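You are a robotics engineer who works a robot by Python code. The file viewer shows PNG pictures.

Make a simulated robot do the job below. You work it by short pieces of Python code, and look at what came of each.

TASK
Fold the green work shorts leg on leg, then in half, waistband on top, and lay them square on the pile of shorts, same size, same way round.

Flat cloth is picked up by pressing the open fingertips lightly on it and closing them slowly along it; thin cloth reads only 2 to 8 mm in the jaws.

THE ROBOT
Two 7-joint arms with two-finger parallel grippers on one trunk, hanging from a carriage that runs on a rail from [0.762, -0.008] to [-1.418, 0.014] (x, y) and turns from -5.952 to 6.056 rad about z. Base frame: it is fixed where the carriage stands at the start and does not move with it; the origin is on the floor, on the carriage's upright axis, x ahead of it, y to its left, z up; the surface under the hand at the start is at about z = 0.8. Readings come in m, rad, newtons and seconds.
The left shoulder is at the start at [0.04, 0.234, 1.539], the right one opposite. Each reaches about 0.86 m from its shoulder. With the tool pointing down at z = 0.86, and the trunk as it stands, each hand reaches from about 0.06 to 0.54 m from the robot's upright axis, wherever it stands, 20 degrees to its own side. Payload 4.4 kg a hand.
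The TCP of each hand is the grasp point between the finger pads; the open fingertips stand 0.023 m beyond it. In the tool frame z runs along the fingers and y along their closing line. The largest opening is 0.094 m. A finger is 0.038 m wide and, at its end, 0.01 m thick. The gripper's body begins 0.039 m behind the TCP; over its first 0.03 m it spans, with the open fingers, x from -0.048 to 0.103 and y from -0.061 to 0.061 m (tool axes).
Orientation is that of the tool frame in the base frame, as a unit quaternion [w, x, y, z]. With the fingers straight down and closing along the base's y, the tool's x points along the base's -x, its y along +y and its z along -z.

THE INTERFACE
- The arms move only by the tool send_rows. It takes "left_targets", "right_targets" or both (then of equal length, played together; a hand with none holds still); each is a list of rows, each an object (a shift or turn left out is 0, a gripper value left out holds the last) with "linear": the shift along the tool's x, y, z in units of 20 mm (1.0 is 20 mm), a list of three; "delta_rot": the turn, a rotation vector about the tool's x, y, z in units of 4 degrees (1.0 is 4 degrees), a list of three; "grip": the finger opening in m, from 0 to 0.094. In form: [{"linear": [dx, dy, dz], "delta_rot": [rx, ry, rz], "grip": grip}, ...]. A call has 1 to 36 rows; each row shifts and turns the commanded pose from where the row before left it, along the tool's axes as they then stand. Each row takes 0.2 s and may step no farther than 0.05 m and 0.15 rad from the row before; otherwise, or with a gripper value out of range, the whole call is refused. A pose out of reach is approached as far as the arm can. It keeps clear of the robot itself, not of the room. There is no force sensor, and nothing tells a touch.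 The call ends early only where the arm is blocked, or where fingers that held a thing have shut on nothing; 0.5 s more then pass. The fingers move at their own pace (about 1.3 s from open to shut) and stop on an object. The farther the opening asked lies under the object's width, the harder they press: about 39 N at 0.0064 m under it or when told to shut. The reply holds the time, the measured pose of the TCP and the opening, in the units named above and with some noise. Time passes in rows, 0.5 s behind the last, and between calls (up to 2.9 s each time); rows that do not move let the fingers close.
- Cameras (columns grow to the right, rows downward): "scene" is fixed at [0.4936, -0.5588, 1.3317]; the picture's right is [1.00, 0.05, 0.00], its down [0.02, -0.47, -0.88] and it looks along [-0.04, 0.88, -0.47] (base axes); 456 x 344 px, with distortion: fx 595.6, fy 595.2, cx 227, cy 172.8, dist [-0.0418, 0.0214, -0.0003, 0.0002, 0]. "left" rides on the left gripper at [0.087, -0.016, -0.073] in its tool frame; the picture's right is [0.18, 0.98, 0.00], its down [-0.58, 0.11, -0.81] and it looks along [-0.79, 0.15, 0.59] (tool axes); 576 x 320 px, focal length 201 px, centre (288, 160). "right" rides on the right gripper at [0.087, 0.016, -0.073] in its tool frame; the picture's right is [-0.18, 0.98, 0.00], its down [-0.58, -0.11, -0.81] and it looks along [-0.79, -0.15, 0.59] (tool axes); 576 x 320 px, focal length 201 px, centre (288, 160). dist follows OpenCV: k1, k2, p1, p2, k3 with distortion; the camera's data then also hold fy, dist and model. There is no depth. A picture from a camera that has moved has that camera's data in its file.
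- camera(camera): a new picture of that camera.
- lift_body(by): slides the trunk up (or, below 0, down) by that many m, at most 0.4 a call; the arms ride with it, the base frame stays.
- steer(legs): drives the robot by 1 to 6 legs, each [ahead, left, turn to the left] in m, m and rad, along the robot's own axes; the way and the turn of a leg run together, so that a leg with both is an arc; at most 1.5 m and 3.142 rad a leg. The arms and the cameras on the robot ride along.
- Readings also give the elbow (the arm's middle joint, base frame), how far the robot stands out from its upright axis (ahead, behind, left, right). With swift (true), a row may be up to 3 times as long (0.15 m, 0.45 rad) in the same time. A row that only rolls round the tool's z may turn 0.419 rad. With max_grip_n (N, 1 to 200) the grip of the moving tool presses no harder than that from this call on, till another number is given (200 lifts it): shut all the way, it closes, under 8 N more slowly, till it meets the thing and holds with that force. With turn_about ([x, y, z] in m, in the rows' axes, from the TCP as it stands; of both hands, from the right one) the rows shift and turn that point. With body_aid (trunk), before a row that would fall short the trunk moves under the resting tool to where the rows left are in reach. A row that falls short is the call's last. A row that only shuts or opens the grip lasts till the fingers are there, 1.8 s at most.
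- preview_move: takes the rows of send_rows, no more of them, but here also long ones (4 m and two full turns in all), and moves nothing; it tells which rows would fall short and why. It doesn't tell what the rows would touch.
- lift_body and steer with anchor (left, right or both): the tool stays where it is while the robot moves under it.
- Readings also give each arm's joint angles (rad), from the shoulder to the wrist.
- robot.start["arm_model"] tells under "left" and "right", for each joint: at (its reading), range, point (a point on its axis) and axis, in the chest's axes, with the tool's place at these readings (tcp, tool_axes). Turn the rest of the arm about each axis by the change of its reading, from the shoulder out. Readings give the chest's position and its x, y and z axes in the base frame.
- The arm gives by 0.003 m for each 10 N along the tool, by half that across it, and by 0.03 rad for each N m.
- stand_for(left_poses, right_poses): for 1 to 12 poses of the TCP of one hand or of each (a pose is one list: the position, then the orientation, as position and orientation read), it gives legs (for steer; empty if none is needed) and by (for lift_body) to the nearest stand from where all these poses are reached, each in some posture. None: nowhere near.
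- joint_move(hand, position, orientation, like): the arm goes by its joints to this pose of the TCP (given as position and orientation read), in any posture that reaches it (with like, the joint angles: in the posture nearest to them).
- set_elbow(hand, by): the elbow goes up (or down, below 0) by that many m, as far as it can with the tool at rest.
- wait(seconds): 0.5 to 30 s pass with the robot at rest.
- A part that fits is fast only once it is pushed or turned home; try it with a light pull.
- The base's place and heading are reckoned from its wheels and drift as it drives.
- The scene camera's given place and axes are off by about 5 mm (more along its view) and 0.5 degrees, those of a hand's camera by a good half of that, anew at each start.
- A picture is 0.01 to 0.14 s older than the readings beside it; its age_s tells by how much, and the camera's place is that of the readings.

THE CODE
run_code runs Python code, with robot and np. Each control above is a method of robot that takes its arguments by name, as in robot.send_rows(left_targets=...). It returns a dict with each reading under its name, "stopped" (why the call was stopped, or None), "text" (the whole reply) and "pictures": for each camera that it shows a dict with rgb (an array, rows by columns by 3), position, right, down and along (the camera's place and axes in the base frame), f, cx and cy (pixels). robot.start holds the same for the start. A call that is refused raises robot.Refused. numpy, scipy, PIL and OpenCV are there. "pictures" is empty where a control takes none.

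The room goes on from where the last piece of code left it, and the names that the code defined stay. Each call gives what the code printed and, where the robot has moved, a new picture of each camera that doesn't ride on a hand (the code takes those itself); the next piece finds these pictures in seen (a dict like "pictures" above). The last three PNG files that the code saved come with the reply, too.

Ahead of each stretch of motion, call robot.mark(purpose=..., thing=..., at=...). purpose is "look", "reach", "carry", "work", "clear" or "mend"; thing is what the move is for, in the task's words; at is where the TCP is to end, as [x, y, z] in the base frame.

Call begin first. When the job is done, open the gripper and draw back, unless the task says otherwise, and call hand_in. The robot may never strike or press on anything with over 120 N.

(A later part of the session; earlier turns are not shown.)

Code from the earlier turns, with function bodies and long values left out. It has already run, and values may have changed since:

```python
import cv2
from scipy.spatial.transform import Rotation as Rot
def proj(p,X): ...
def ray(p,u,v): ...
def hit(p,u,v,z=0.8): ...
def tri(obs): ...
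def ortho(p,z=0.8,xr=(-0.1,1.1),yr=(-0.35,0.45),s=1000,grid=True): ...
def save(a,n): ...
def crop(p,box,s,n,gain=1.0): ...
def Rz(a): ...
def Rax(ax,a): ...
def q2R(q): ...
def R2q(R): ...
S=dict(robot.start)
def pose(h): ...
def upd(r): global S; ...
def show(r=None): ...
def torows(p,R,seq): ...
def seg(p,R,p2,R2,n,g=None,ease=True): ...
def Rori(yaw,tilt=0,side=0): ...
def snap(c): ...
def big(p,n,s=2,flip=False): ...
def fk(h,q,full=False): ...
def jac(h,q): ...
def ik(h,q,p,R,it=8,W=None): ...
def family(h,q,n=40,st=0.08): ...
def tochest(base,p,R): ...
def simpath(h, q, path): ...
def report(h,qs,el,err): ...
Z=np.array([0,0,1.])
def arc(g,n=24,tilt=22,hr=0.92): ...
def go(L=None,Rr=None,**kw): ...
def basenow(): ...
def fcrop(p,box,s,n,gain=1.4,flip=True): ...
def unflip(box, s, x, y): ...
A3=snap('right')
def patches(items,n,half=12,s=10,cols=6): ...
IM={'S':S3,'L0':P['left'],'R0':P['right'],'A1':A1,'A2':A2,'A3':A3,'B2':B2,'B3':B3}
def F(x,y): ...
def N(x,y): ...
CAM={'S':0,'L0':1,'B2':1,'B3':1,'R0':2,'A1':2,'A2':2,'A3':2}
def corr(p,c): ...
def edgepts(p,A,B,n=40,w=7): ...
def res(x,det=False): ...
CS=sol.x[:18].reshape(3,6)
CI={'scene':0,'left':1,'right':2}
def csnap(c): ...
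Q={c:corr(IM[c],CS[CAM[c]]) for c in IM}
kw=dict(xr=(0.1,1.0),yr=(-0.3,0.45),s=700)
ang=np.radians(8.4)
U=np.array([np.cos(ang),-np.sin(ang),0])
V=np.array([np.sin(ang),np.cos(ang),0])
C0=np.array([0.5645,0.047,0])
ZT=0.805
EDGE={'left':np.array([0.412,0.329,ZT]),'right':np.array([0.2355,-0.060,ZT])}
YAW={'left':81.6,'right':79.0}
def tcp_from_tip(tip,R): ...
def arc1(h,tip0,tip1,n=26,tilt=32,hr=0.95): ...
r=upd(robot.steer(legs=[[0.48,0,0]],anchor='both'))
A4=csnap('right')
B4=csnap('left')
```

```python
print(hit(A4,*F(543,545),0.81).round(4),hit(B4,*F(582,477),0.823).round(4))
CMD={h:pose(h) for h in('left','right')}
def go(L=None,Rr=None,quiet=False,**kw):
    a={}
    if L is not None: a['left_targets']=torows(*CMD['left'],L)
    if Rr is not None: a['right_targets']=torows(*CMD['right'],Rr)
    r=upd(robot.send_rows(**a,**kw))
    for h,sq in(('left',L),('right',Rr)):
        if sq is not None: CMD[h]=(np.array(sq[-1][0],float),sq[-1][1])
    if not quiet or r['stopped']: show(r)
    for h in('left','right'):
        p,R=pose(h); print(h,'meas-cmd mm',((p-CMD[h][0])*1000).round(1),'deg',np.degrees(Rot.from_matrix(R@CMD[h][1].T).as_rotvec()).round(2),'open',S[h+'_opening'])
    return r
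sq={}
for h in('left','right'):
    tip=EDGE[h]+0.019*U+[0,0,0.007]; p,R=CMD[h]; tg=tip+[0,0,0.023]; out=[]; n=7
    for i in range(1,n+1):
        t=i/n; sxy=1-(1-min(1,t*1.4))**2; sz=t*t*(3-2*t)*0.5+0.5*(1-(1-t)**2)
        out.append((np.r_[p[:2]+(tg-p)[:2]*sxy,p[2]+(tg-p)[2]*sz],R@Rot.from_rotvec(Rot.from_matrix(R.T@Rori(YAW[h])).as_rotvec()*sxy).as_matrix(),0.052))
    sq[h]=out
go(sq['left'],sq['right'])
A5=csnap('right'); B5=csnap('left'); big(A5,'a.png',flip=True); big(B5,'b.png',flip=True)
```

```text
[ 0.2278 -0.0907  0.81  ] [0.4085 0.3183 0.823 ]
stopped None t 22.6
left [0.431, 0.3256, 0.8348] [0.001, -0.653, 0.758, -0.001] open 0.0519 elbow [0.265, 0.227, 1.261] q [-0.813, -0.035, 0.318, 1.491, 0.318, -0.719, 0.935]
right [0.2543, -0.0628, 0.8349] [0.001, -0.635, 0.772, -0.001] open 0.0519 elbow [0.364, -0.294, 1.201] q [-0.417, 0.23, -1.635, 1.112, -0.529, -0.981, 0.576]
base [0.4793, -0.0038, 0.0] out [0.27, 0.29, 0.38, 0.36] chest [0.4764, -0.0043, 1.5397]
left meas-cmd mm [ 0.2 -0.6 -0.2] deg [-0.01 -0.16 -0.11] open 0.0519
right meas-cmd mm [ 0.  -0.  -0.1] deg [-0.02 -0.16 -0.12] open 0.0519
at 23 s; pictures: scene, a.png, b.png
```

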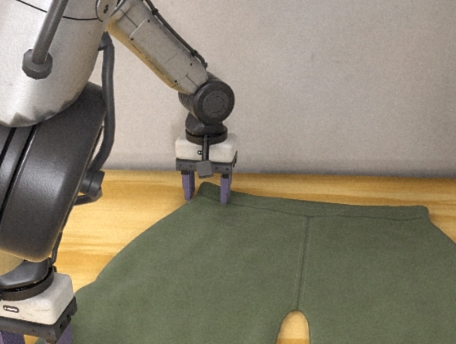

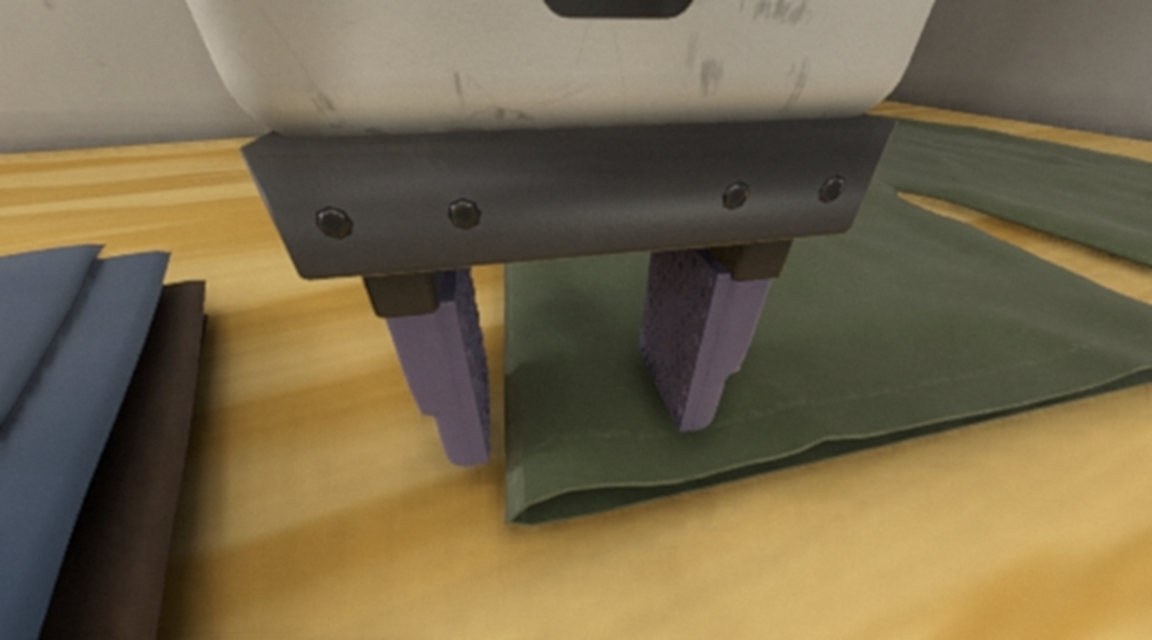

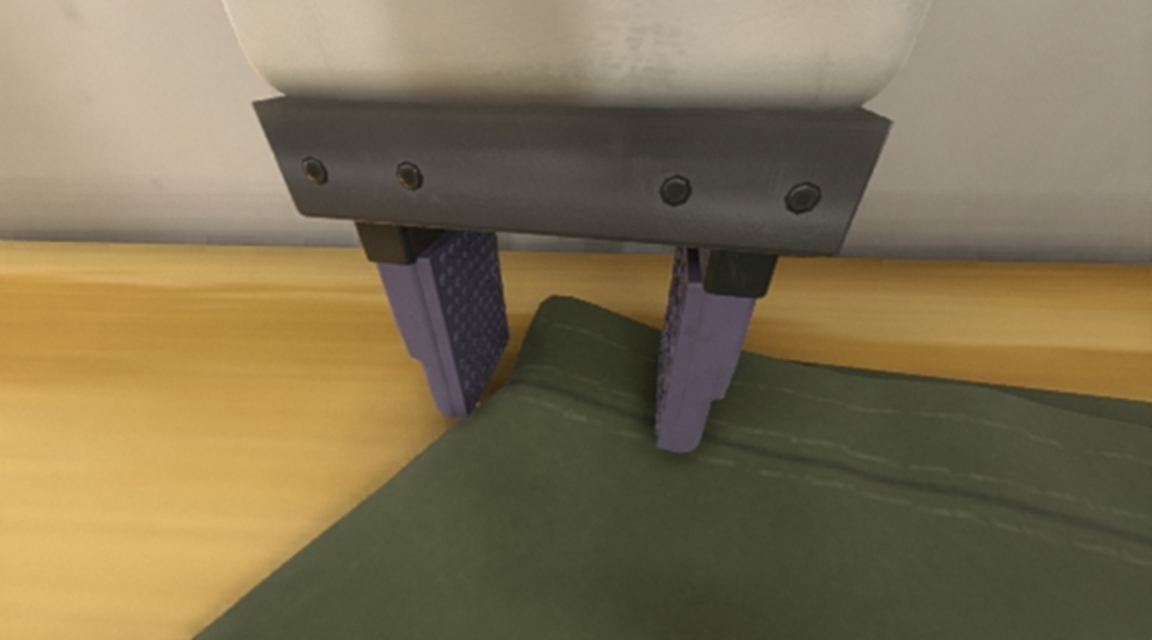

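```python
print(tri([(A4,*F(543,545)),(A5,*F(506,521))]))
def rel(h,d,n=1,g=None): return seg(*CMD[h],CMD[h][0]+np.array(d),CMD[h][1],n,g=g,ease=False)
go(rel('left',[0,0,-0.007],2),rel('right',[0,0,-0.007],2),quiet=True)
print(pose('left')[0],pose('right')[0])
A6=csnap('right'); B6=csnap('left'); big(A6,'a.png',flip=True); big(B6,'b.png',flip=True)
```

```text
(array([ 0.22764578, -0.08961419,  0.80718442]), [array([ 0.4, -0.4]), array([-0.6,  0.6])])
left meas-cmd mm [-0.2 -0.   0.2] deg [ 0.06 -0.25 -0.11] open 0.0519
right meas-cmd mm [-0.1 -0.2 -0. ] deg [-0.02 -0.16 -0.03] open 0.0519
[0.4306 0.3262 0.8282] [ 0.2542 -0.063   0.828 ]
at 23 s; pictures: scene, a.png, b.png
```

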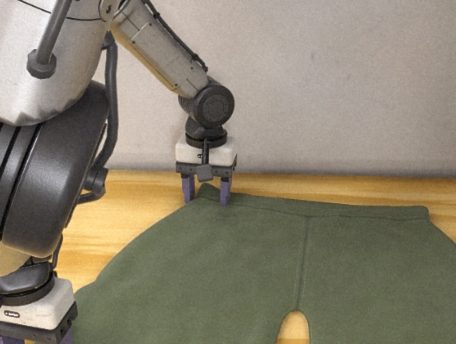

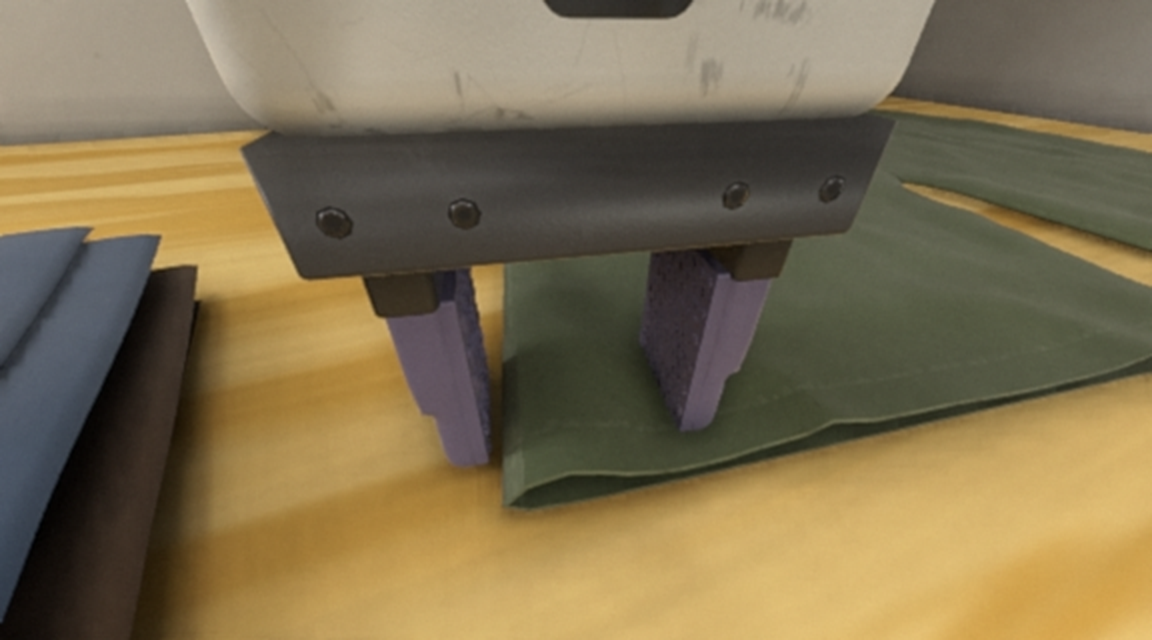

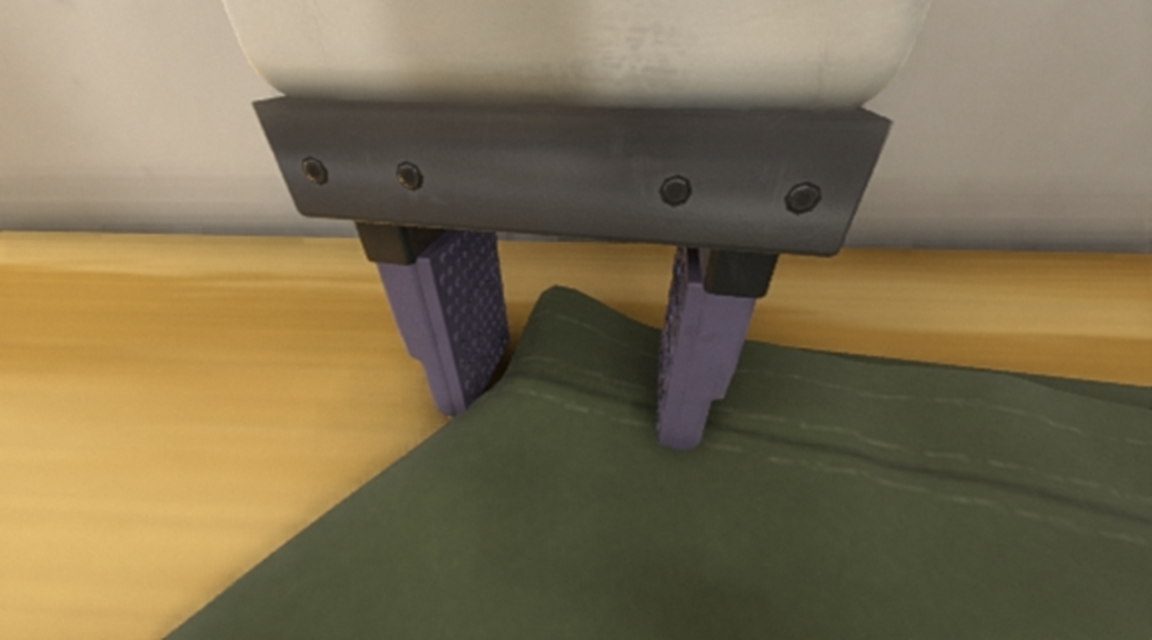

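```python
go(rel('left',[0,0,-0.0025],1),rel('right',[0,0,-0.0025],1),quiet=True)
print(pose('left')[0],pose('right')[0])
A7=csnap('right'); B7=csnap('left')
save(np.vstack([np.hstack([cv2.resize(np.ascontiguousarray(p['rgb'][::-1,::-1][130:290,170:410]),None,fx=3,fy=3,interpolation=cv2.INTER_CUBIC) for p in pr]) for pr in((A6,A7),(B6,B7))]),'a.png')
```

```text
left meas-cmd mm [-0.4 -0.1  1.1] deg [ 0.06 -0.25 -0.11] open 0.0519
right meas-cmd mm [-0.3 -0.1  0.5] deg [-0.02 -0.16 -0.12] open 0.0519
[0.4304 0.3261 0.8266] [ 0.254  -0.0629  0.826 ]
at 24 s; pictures: scene, a.png
```

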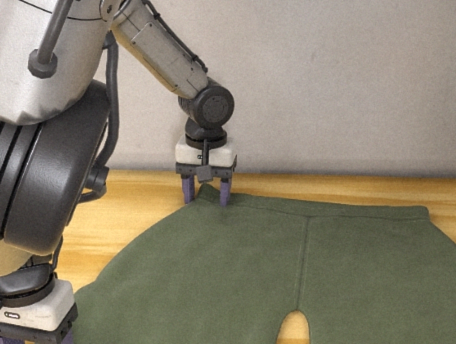

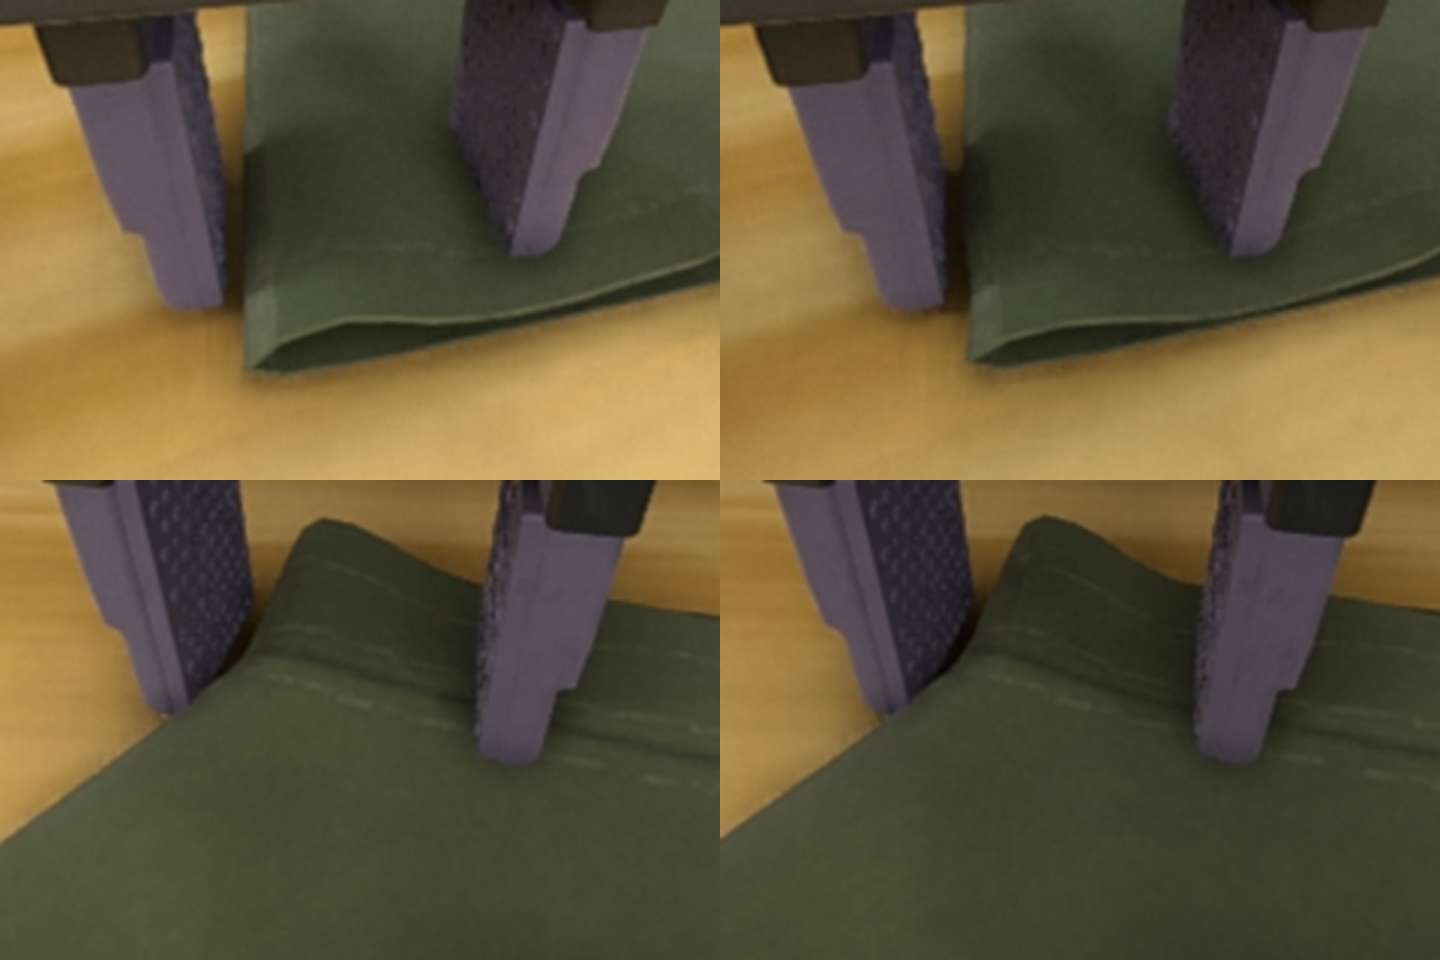

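```python
def closing(h,gs,g0,dirn,dz=0):
    p,R=CMD[h]; ax=R[:,1]*np.sign(R[:,1]@dirn); out=[]; prev=g0
    for g in list(gs)+[gs[-1]]:
        out.append((p+ax*(g0-prev)/2+[0,0,dz],R,g)); prev=g
    return out
gs=[0.046,0.040,0.034,0.028,0.022]
go(closing('left',gs,0.052,U),closing('right',gs,0.052,U,-0.0005),quiet=True)
A8=csnap('right'); B8=csnap('left')
def duo(ps,n,box=(170,410,130,290),s=3):
    t=[cv2.resize(np.clip(255*(p['rgb'][::-1,::-1][box[2]:box[3],box[0]:box[1]]/255.)**0.75,0,255).astype('u1'),None,fx=s,fy=s,interpolation=cv2.INTER_CUBIC) for p in ps]
    save(np.hstack(t),n)
duo([A8,B8],'a.png')
```

```text
left meas-cmd mm [-1.7 -0.3  1.2] deg [-0.07  0.09 -0.2 ] open 0.0195
right meas-cmd mm [-1.2  1.   1. ] deg [ 0.02  0.16 -0.12] open 0.0218
at 31 s; pictures: scene, a.png
```

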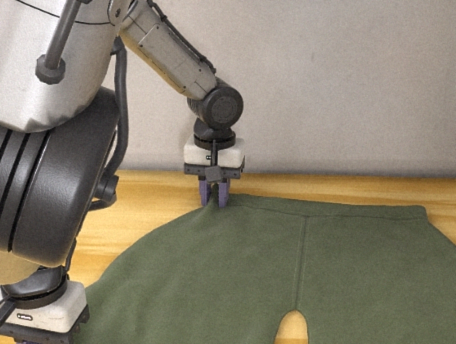

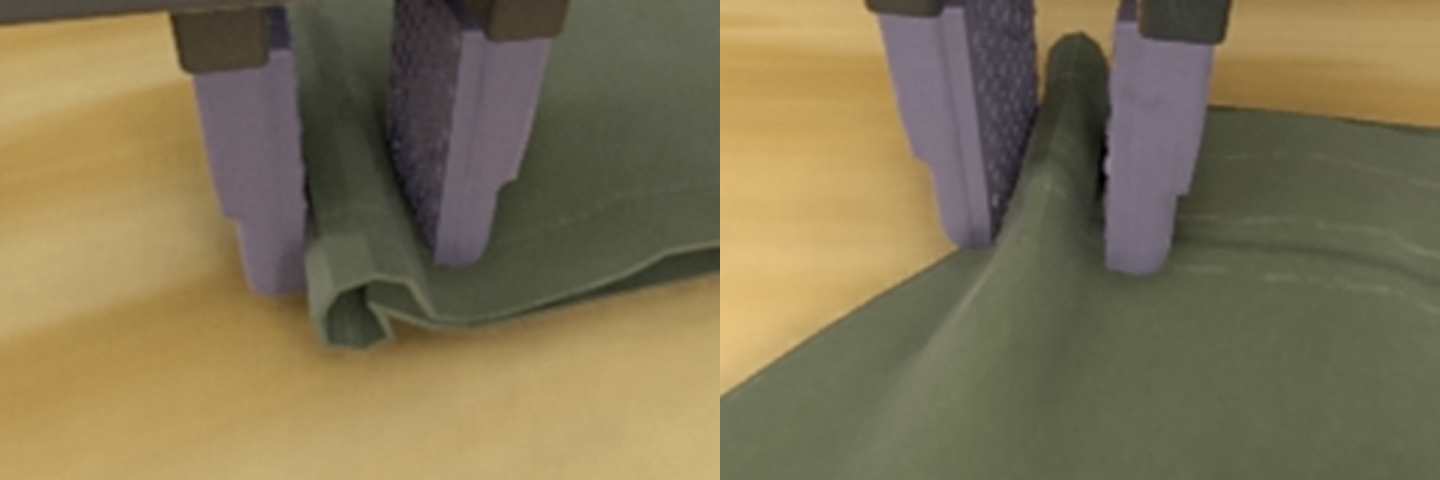

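```python
def fin(h,g0,dirn):
    p,R=CMD[h]; ax=R[:,1]*np.sign(R[:,1]@dirn)
    return [(p,R,0.014),(p+ax*0.003,R,0.0),(p+ax*0.006,R,0.0),(p+ax*0.007,R,0.0),(p+ax*0.007,R,0.0)]
go(fin('left',0.022,U),fin('right',0.022,U))
A9=csnap('right'); B9=csnap('left'); duo([A9,B9],'a.png')
```

```text
stopped None t 32.3
left [0.4508, 0.3219, 0.827] [0.001, -0.653, 0.758, 0.001] open 0.0062 elbow [0.279, 0.224, 1.249] q [-0.763, -0.044, 0.321, 1.468, 0.281, -0.742, 0.949]
right [0.275, -0.0659, 0.8263] [-0.002, -0.635, 0.772, 0.001] open 0.009 elbow [0.379, -0.297, 1.195] q [-0.374, 0.239, -1.642, 1.124, -0.475, -0.969, 0.552]
base [0.4793, -0.0038, 0.0] out [0.27, 0.28, 0.38, 0.37] chest [0.476, -0.0043, 1.5402]
left meas-cmd mm [-1.8 -1.1  1.5] deg [ 0.16 -0.01 -0.11] open 0.0062
right meas-cmd mm [-0.9  1.1  1.3] deg [-0.06  0.25 -0.12] open 0.009
at 32 s; pictures: scene, a.png
```

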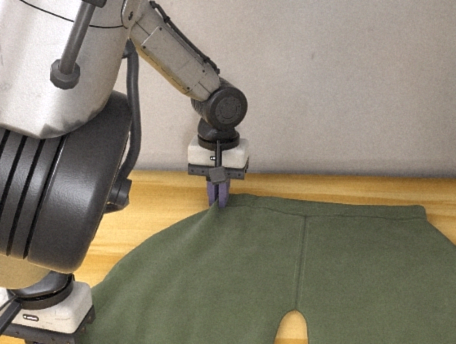

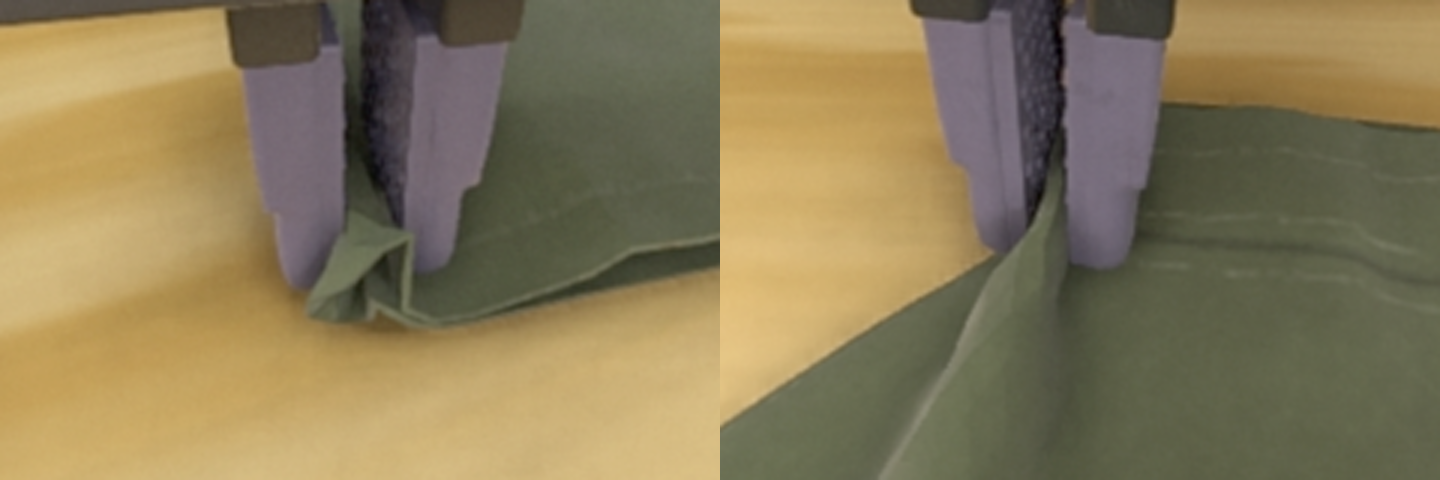

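```python
C1=C0-0.004*U
ARC={}
for h in('left','right'):
    t0=CMD[h][0]+0.023*CMD[h][1][:,2]; t0[2]=0.805
    u0=(t0-C1)@U; t1=t0-(2*u0+0.008)*U+[0,0,0.016]
    ARC[h]=arc1(h,t0,t1,n=26,tilt=32,hr=0.94); print(h,t0.round(3),t1.round(3))
    qs,el,err=simpath(h,S[h+'_joint angles'],[(basenow(),a,c) for a,c,_ in ARC[h]]); report(h,qs,el,err)
rows={h:torows(*CMD[h],ARC[h]) for h in ARC}
print(max(np.linalg.norm(r['linear'])*.02 for r in rows['right']))
pv=robot.preview_move(left_targets=rows['left'],right_targets=rows['right'])['text']; print(pv)
if 'every row' in pv:
    robot.mark(purpose='work',thing='green work shorts, fold leg on leg',at=ARC['right'][-1][0].round(3).tolist())
    go(ARC['left'][:15],ARC['right'][:15])
    A10=csnap('right'); B10=csnap('left'); big(A10,'a.png',flip=True); big(B10,'b.png',flip=True)
```

```text
left [0.453 0.323 0.805] [0.736 0.281 0.821]
   left margin [0.3  0.3  2.23 0.5  2.59 0.26 1.69] elbow x 0.26 0.57 y 0.2 0.23 z 1.16 err 0.0
right [ 0.276 -0.067  0.805] [ 0.792 -0.143  0.821]
   right margin [0.76 0.57 0.91 0.16 1.86 0.27 1.95] elbow x 0.38 0.69 y -0.43 -0.27 z 1.2 err 0.0
0.036836009599250166
every row is in reach
stopped None t 35.7
left [0.6383, 0.2957, 0.9667] [-0.083, -0.649, 0.75, 0.095] open 0.0059 elbow [0.37, 0.208, 1.194] q [-0.483, -0.079, 0.241, 1.936, -0.054, -1.682, 1.171]
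right [0.6107, -0.1162, 1.0733] [-0.082, -0.65, 0.749, 0.097] open 0.0082 elbow [0.549, -0.433, 1.219] q [0.066, 0.621, -1.183, 2.264, 0.541, -1.724, -0.112]
base [0.4793, -0.0038, 0.0] out [0.27, 0.18, 0.35, 0.5] chest [0.4763, -0.0042, 1.5392]
left meas-cmd mm [-0.2  0.1 -0.1] deg [-0.06  0.07  0.15] open 0.0059
right meas-cmd mm [ 0.5  0.1 -0. ] deg [ 0.09  0.15 -0.16] open 0.0082
at 37 s; pictures: scene, a.png, b.png
```

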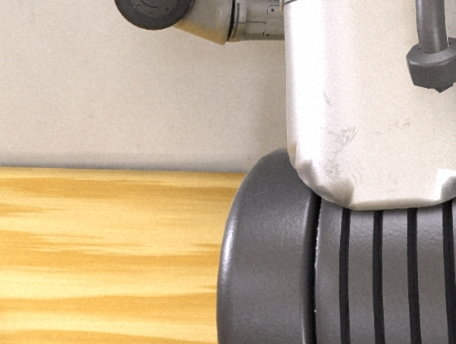

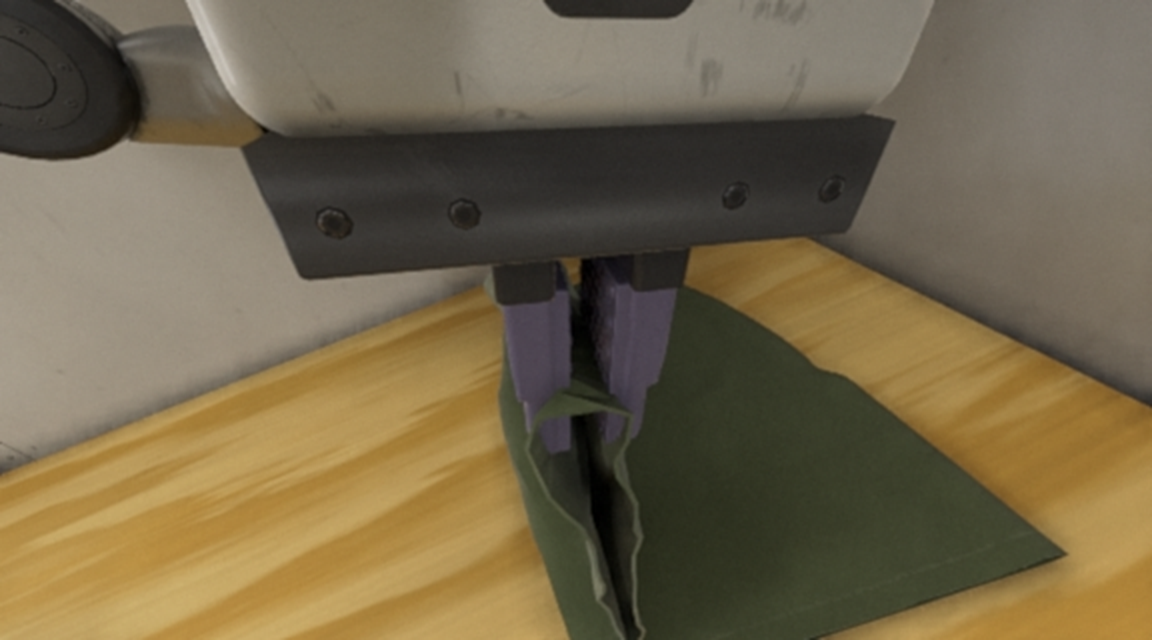

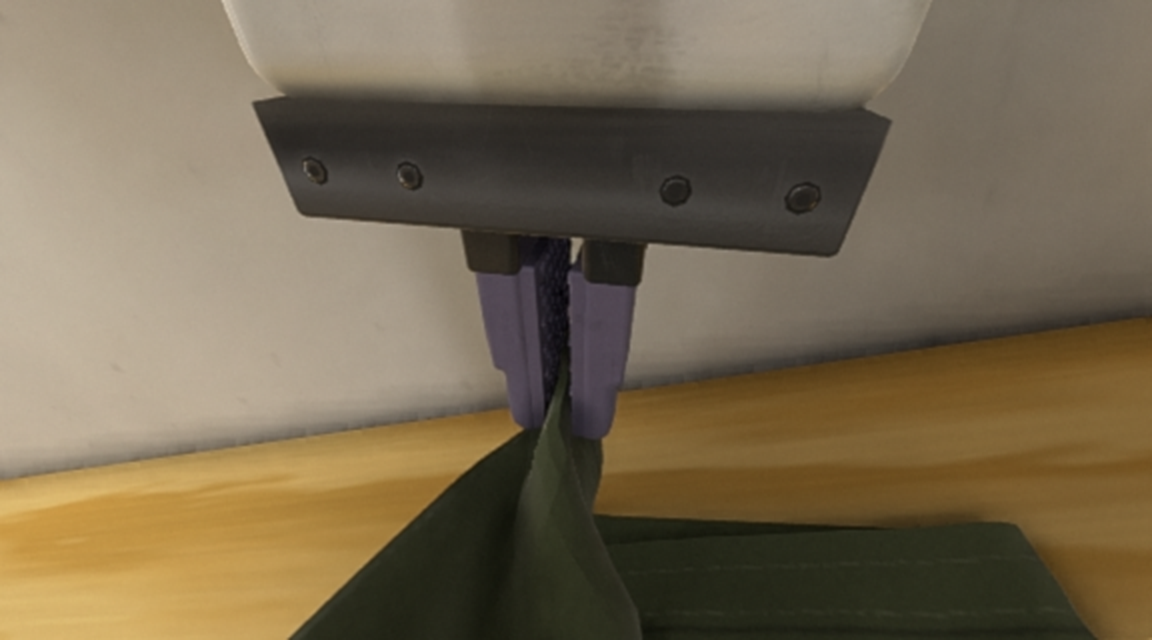

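```python
for z in(0.805,0.815): print(z,'far hem',hit(A10,*F(1068,553),z).round(4),'far waist',hit(B10,*F(1017,523),z).round(4))
print(tri([(A10,*F(1068,553)),(Q['R0'],*N(623,312))]))
kw=dict(xr=(0.45,1.0),yr=(-0.25,0.45),s=1100)
save(np.hstack([ortho(A10,0.808,**kw),ortho(B10,0.815,**kw)]),'a.png')
```

```text
0.805 far hem [ 0.8609 -0.1813  0.805 ] far waist [0.8076 0.3108 0.805 ]
0.815 far hem [ 0.8534 -0.1819  0.815 ] far waist [0.801 0.306 0.815]
(array([ 0.8607285 , -0.18242564,  0.80472899]), [array([-0.9, -1. ]), array([0.4, 0.1])])
at 37 s; pictures: a.png
```

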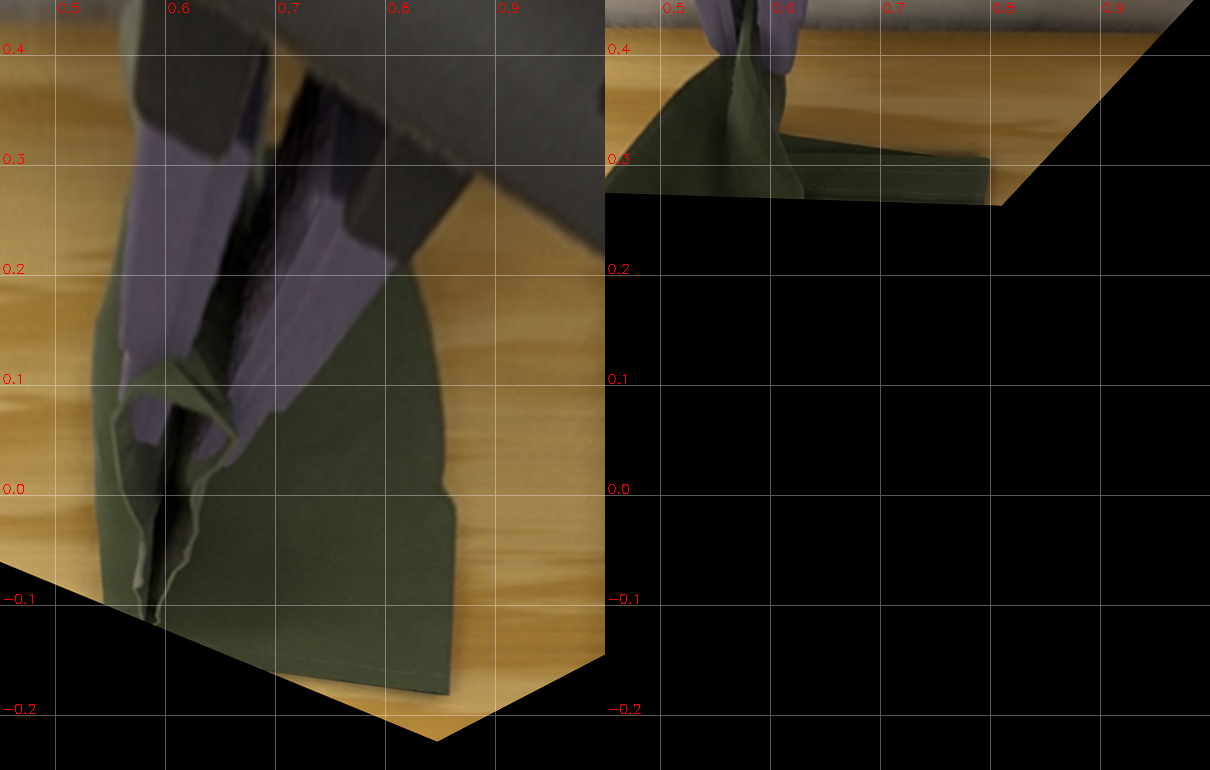

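```python
T1={'left':np.array([0.742,0.283,0.824]),'right':np.array([0.803,-0.142,0.824])}
sq={}
for h in('left','right'):
    rest=ARC[h][15:]; end=rest[-1][0]+0.023*rest[-1][1][:,2]; d=T1[h]-end
    sq[h]=[(p+d*((i+1)/len(rest)),R,None) for i,(p,R,_) in enumerate(rest)]
    qs,el,err=simpath(h,S[h+'_joint angles'],[(basenow(),a,c) for a,c,_ in sq[h]]); report(h,qs,el,err)
    print('wrist',(sq[h][-1][0]-0.162*sq[h][-1][1][:,2]).round(3))
go(sq['left'],sq['right'])
A11=csnap('right'); B11=csnap('left'); big(A11,'a.png',flip=True); big(B11,'b.png',flip=True); S11=csnap('scene'); big(S11,'c.png')
```

```text
left margin [0.73 0.33 2.34 0.63 2.67 0.25 1.69] elbow x 0.39 0.57 y 0.21 0.23 z 1.16 err 0.0
wrist [0.839 0.269 0.981]
   right margin [1.28 0.55 1.43 0.33 1.87 0.3  1.93] elbow x 0.57 0.69 y -0.43 -0.27 z 1.21 err 0.0
wrist [ 0.9   -0.156  0.981]
stopped None t 39.9
left [0.7542, 0.2799, 0.8435] [-0.179, -0.628, 0.728, 0.209] open 0.0059 elbow [0.574, 0.228, 1.169] q [0.072, -0.021, 0.173, 0.988, -0.194, -1.592, 1.312]
right [0.8159, -0.1433, 0.8436] [-0.174, -0.644, 0.714, 0.216] open 0.0031 elbow [0.695, -0.2649, 1.21] q [0.456, 0.143, -1.058, 0.649, 0.993, -1.326, -1.08]
base [0.4793, -0.0038, 0.0] out [0.49, 0.09, 0.33, 0.34] chest [0.4764, -0.0044, 1.54]
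left meas-cmd mm [ 0.1 -1.3 -0. ] deg [ 0.1  -0.07 -0.07] open 0.0059
right meas-cmd mm [0.8 0.5 0.1] deg [ 0.34  0.13 -0.19] open 0.0031
at 41 s; pictures: scene, a.png, b.png, c.png
```

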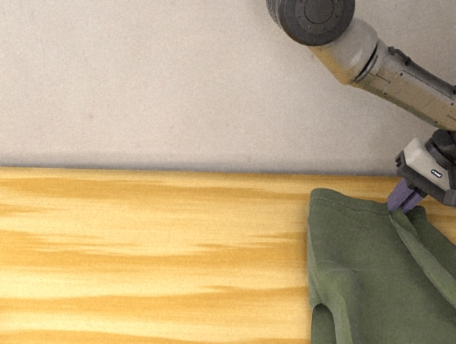

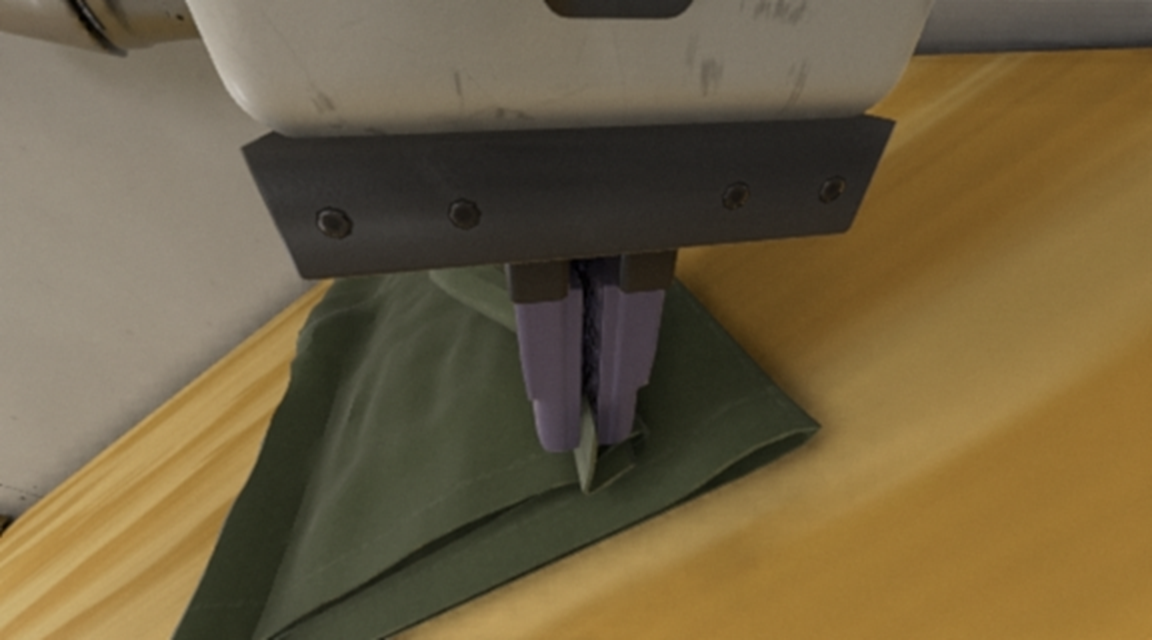

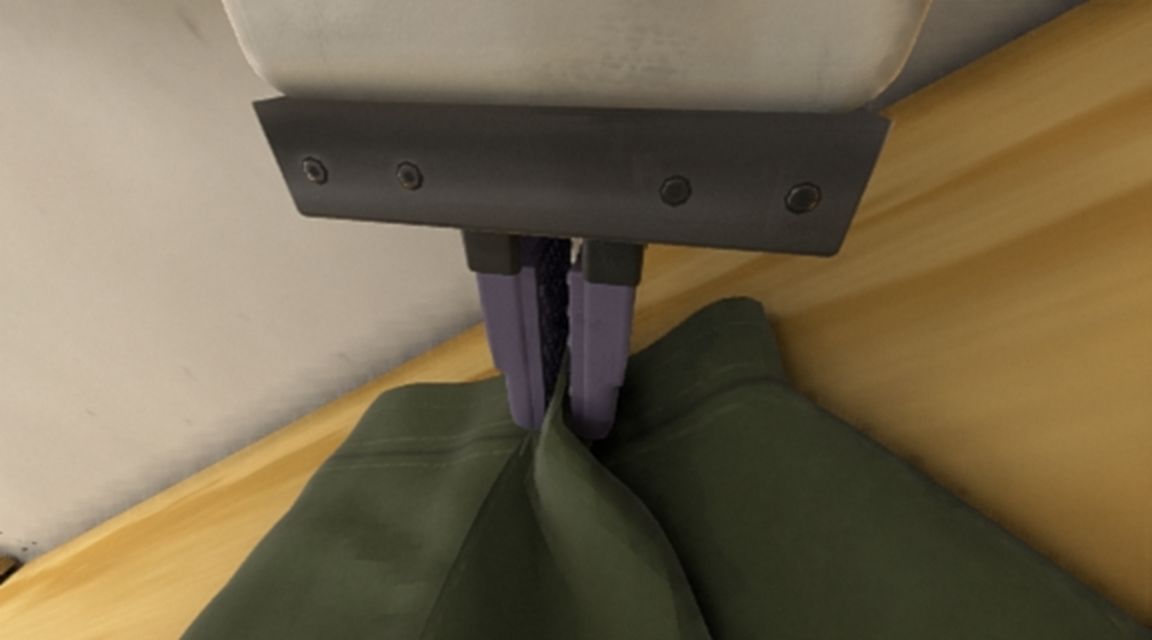

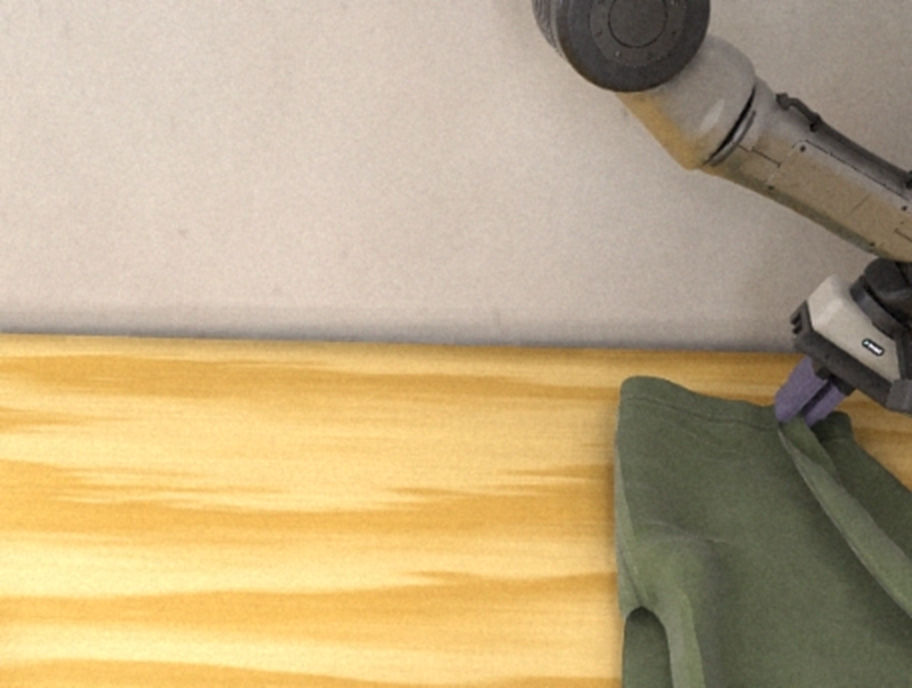

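```python
kw=dict(xr=(0.5,0.95),yr=(-0.25,0.4),s=1100)
def bright(a,g=0.7): return np.clip(255*(a/255.)**g,0,255).astype('u1')
save(bright(np.hstack([ortho(A11,0.812,**kw),ortho(B11,0.82,**kw),ortho(S11,0.82,**kw)])),'a.png')
fcrop(S11,(290,170,456,344),6,'b.png',1.2,flip=False)
fcrop(A11,(200,120,430,290),5,'c.png',1.5)
```

```text
at 41 s; pictures: a.png, b.png, c.png
```

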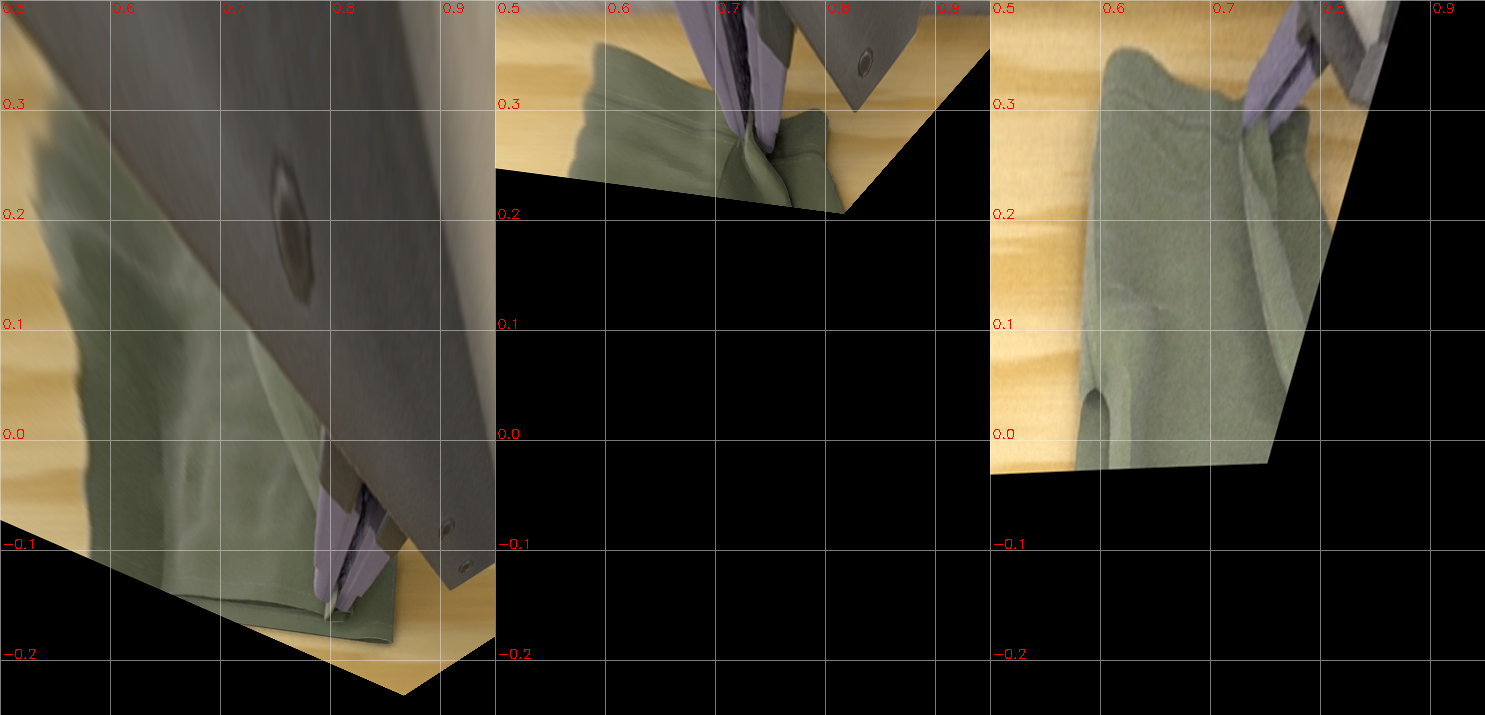

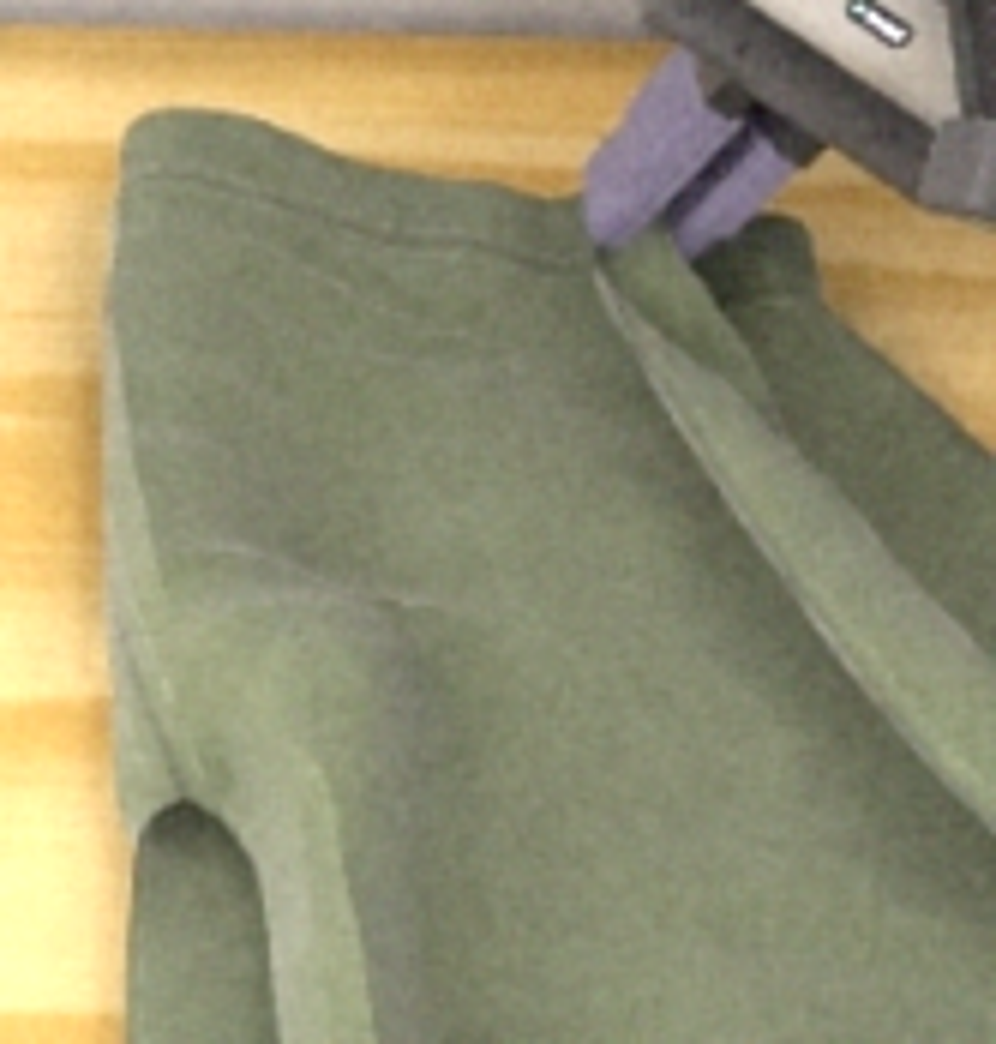

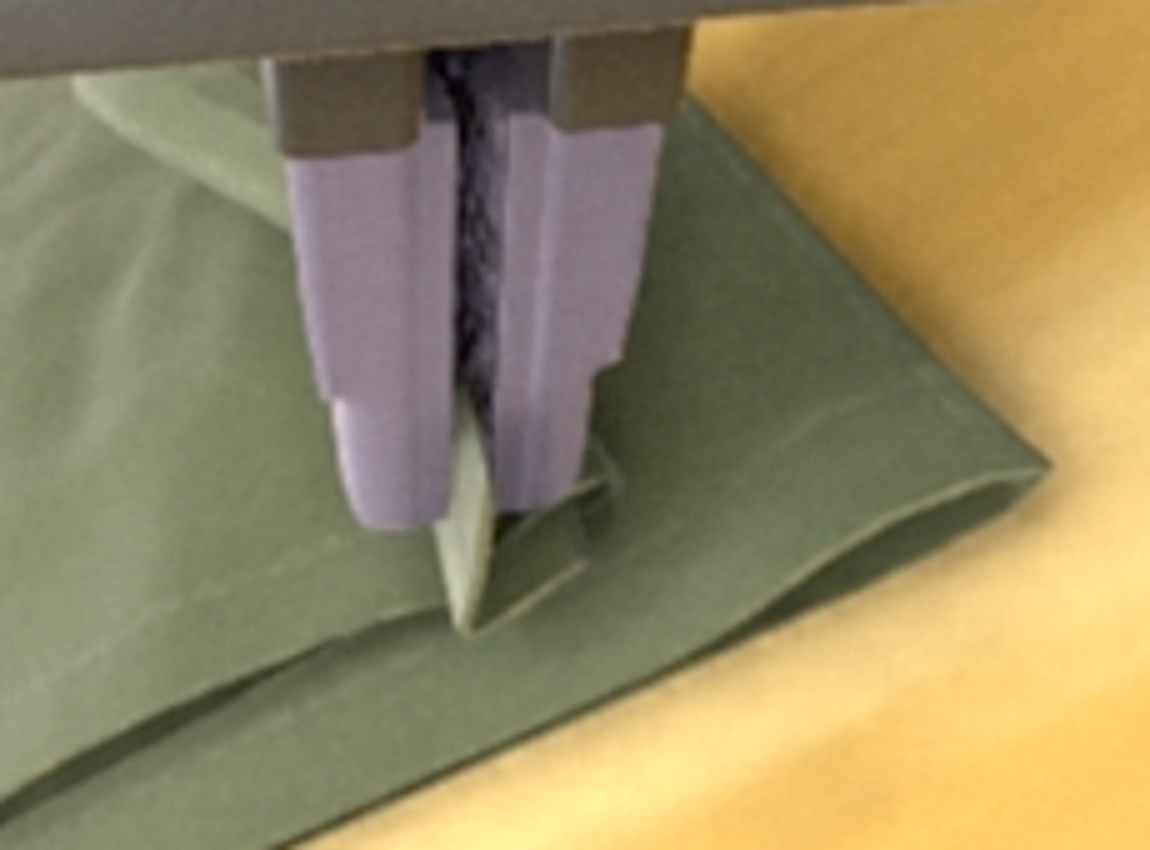

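```python
def tipof(h): p,R=CMD[h]; return p+0.023*R[:,2]
def tipseg(h,tip1,R1,n,g=None,start=None):
    t0,Ra=start if start else (tipof(h),CMD[h][1])
    return [(tcp_from_tip(t,R),R,g) for t,R,_ in seg(t0,Ra,tip1,R1,n)]
tl=tipof('left'); tr=tipof('right')
L=tipseg('left',tl+0.010*U+[0,0,-0.002],Rax(V,22)@Rori(81.6),3)
L+=tipseg('left',tl+0.014*U+[0,0,-0.003],Rax(V,12)@Rori(81.6),5,g=0.04,start=(tl+0.010*U+[0,0,-0.002],Rax(V,22)@Rori(81.6)))
Rr=tipseg('right',tr+0.042*U-0.005*V+[0,0,-0.002],Rax(V,20)@Rori(83),8)
Rr=[tipseg('right',tr+(0.042*U-0.005*V+[0,0,-0.002])*f,Rax(V,32-12*f)@Rori(84),1)[0] for f in(0.1,0.22,0.35,0.45,0.58,0.75,0.9,1.0)]
print(robot.preview_move(left_targets=torows(*CMD['left'],L),right_targets=torows(*CMD['right'],Rr))['text'],(Rr[-1][0]-0.162*Rr[-1][1][:,2]).round(3))
go(L,Rr)
A12=csnap('right'); B12=csnap('left'); S12=csnap('scene')
fcrop(S12,(290,170,456,344),5,'b.png',1.2,flip=False)
fcrop(A12,(80,110,470,320),3,'a.png',1.4); fcrop(B12,(80,110,470,320),3,'c.png',1.4)
```

```text
every row is in reach [ 0.906 -0.162  0.996]
stopped None t 42.6
left [0.7599, 0.28, 0.844] [-0.069, -0.649, 0.753, 0.079] open 0.0398 elbow [0.515, 0.22, 1.164] q [-0.087, -0.044, 0.204, 1.243, -0.098, -1.347, 1.248]
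right [0.8517, -0.1539, 0.8436] [-0.113, -0.658, 0.733, 0.135] open 0.0031 elbow [0.695, -0.284, 1.212] q [0.457, 0.194, -1.073, 0.75, 0.885, -1.199, -0.991]
base [0.4793, -0.0038, 0.0] out [0.49, 0.09, 0.33, 0.36] chest [0.4763, -0.0042, 1.5399]
left meas-cmd mm [-0.7 -0.3  0.5] deg [-0.07  0.06 -0.08] open 0.0398
right meas-cmd mm [ 0.1  0.3 -0. ] deg [-0.1   0.28 -0.15] open 0.0031
at 43 s; pictures: scene, b.png, a.png, c.png
```

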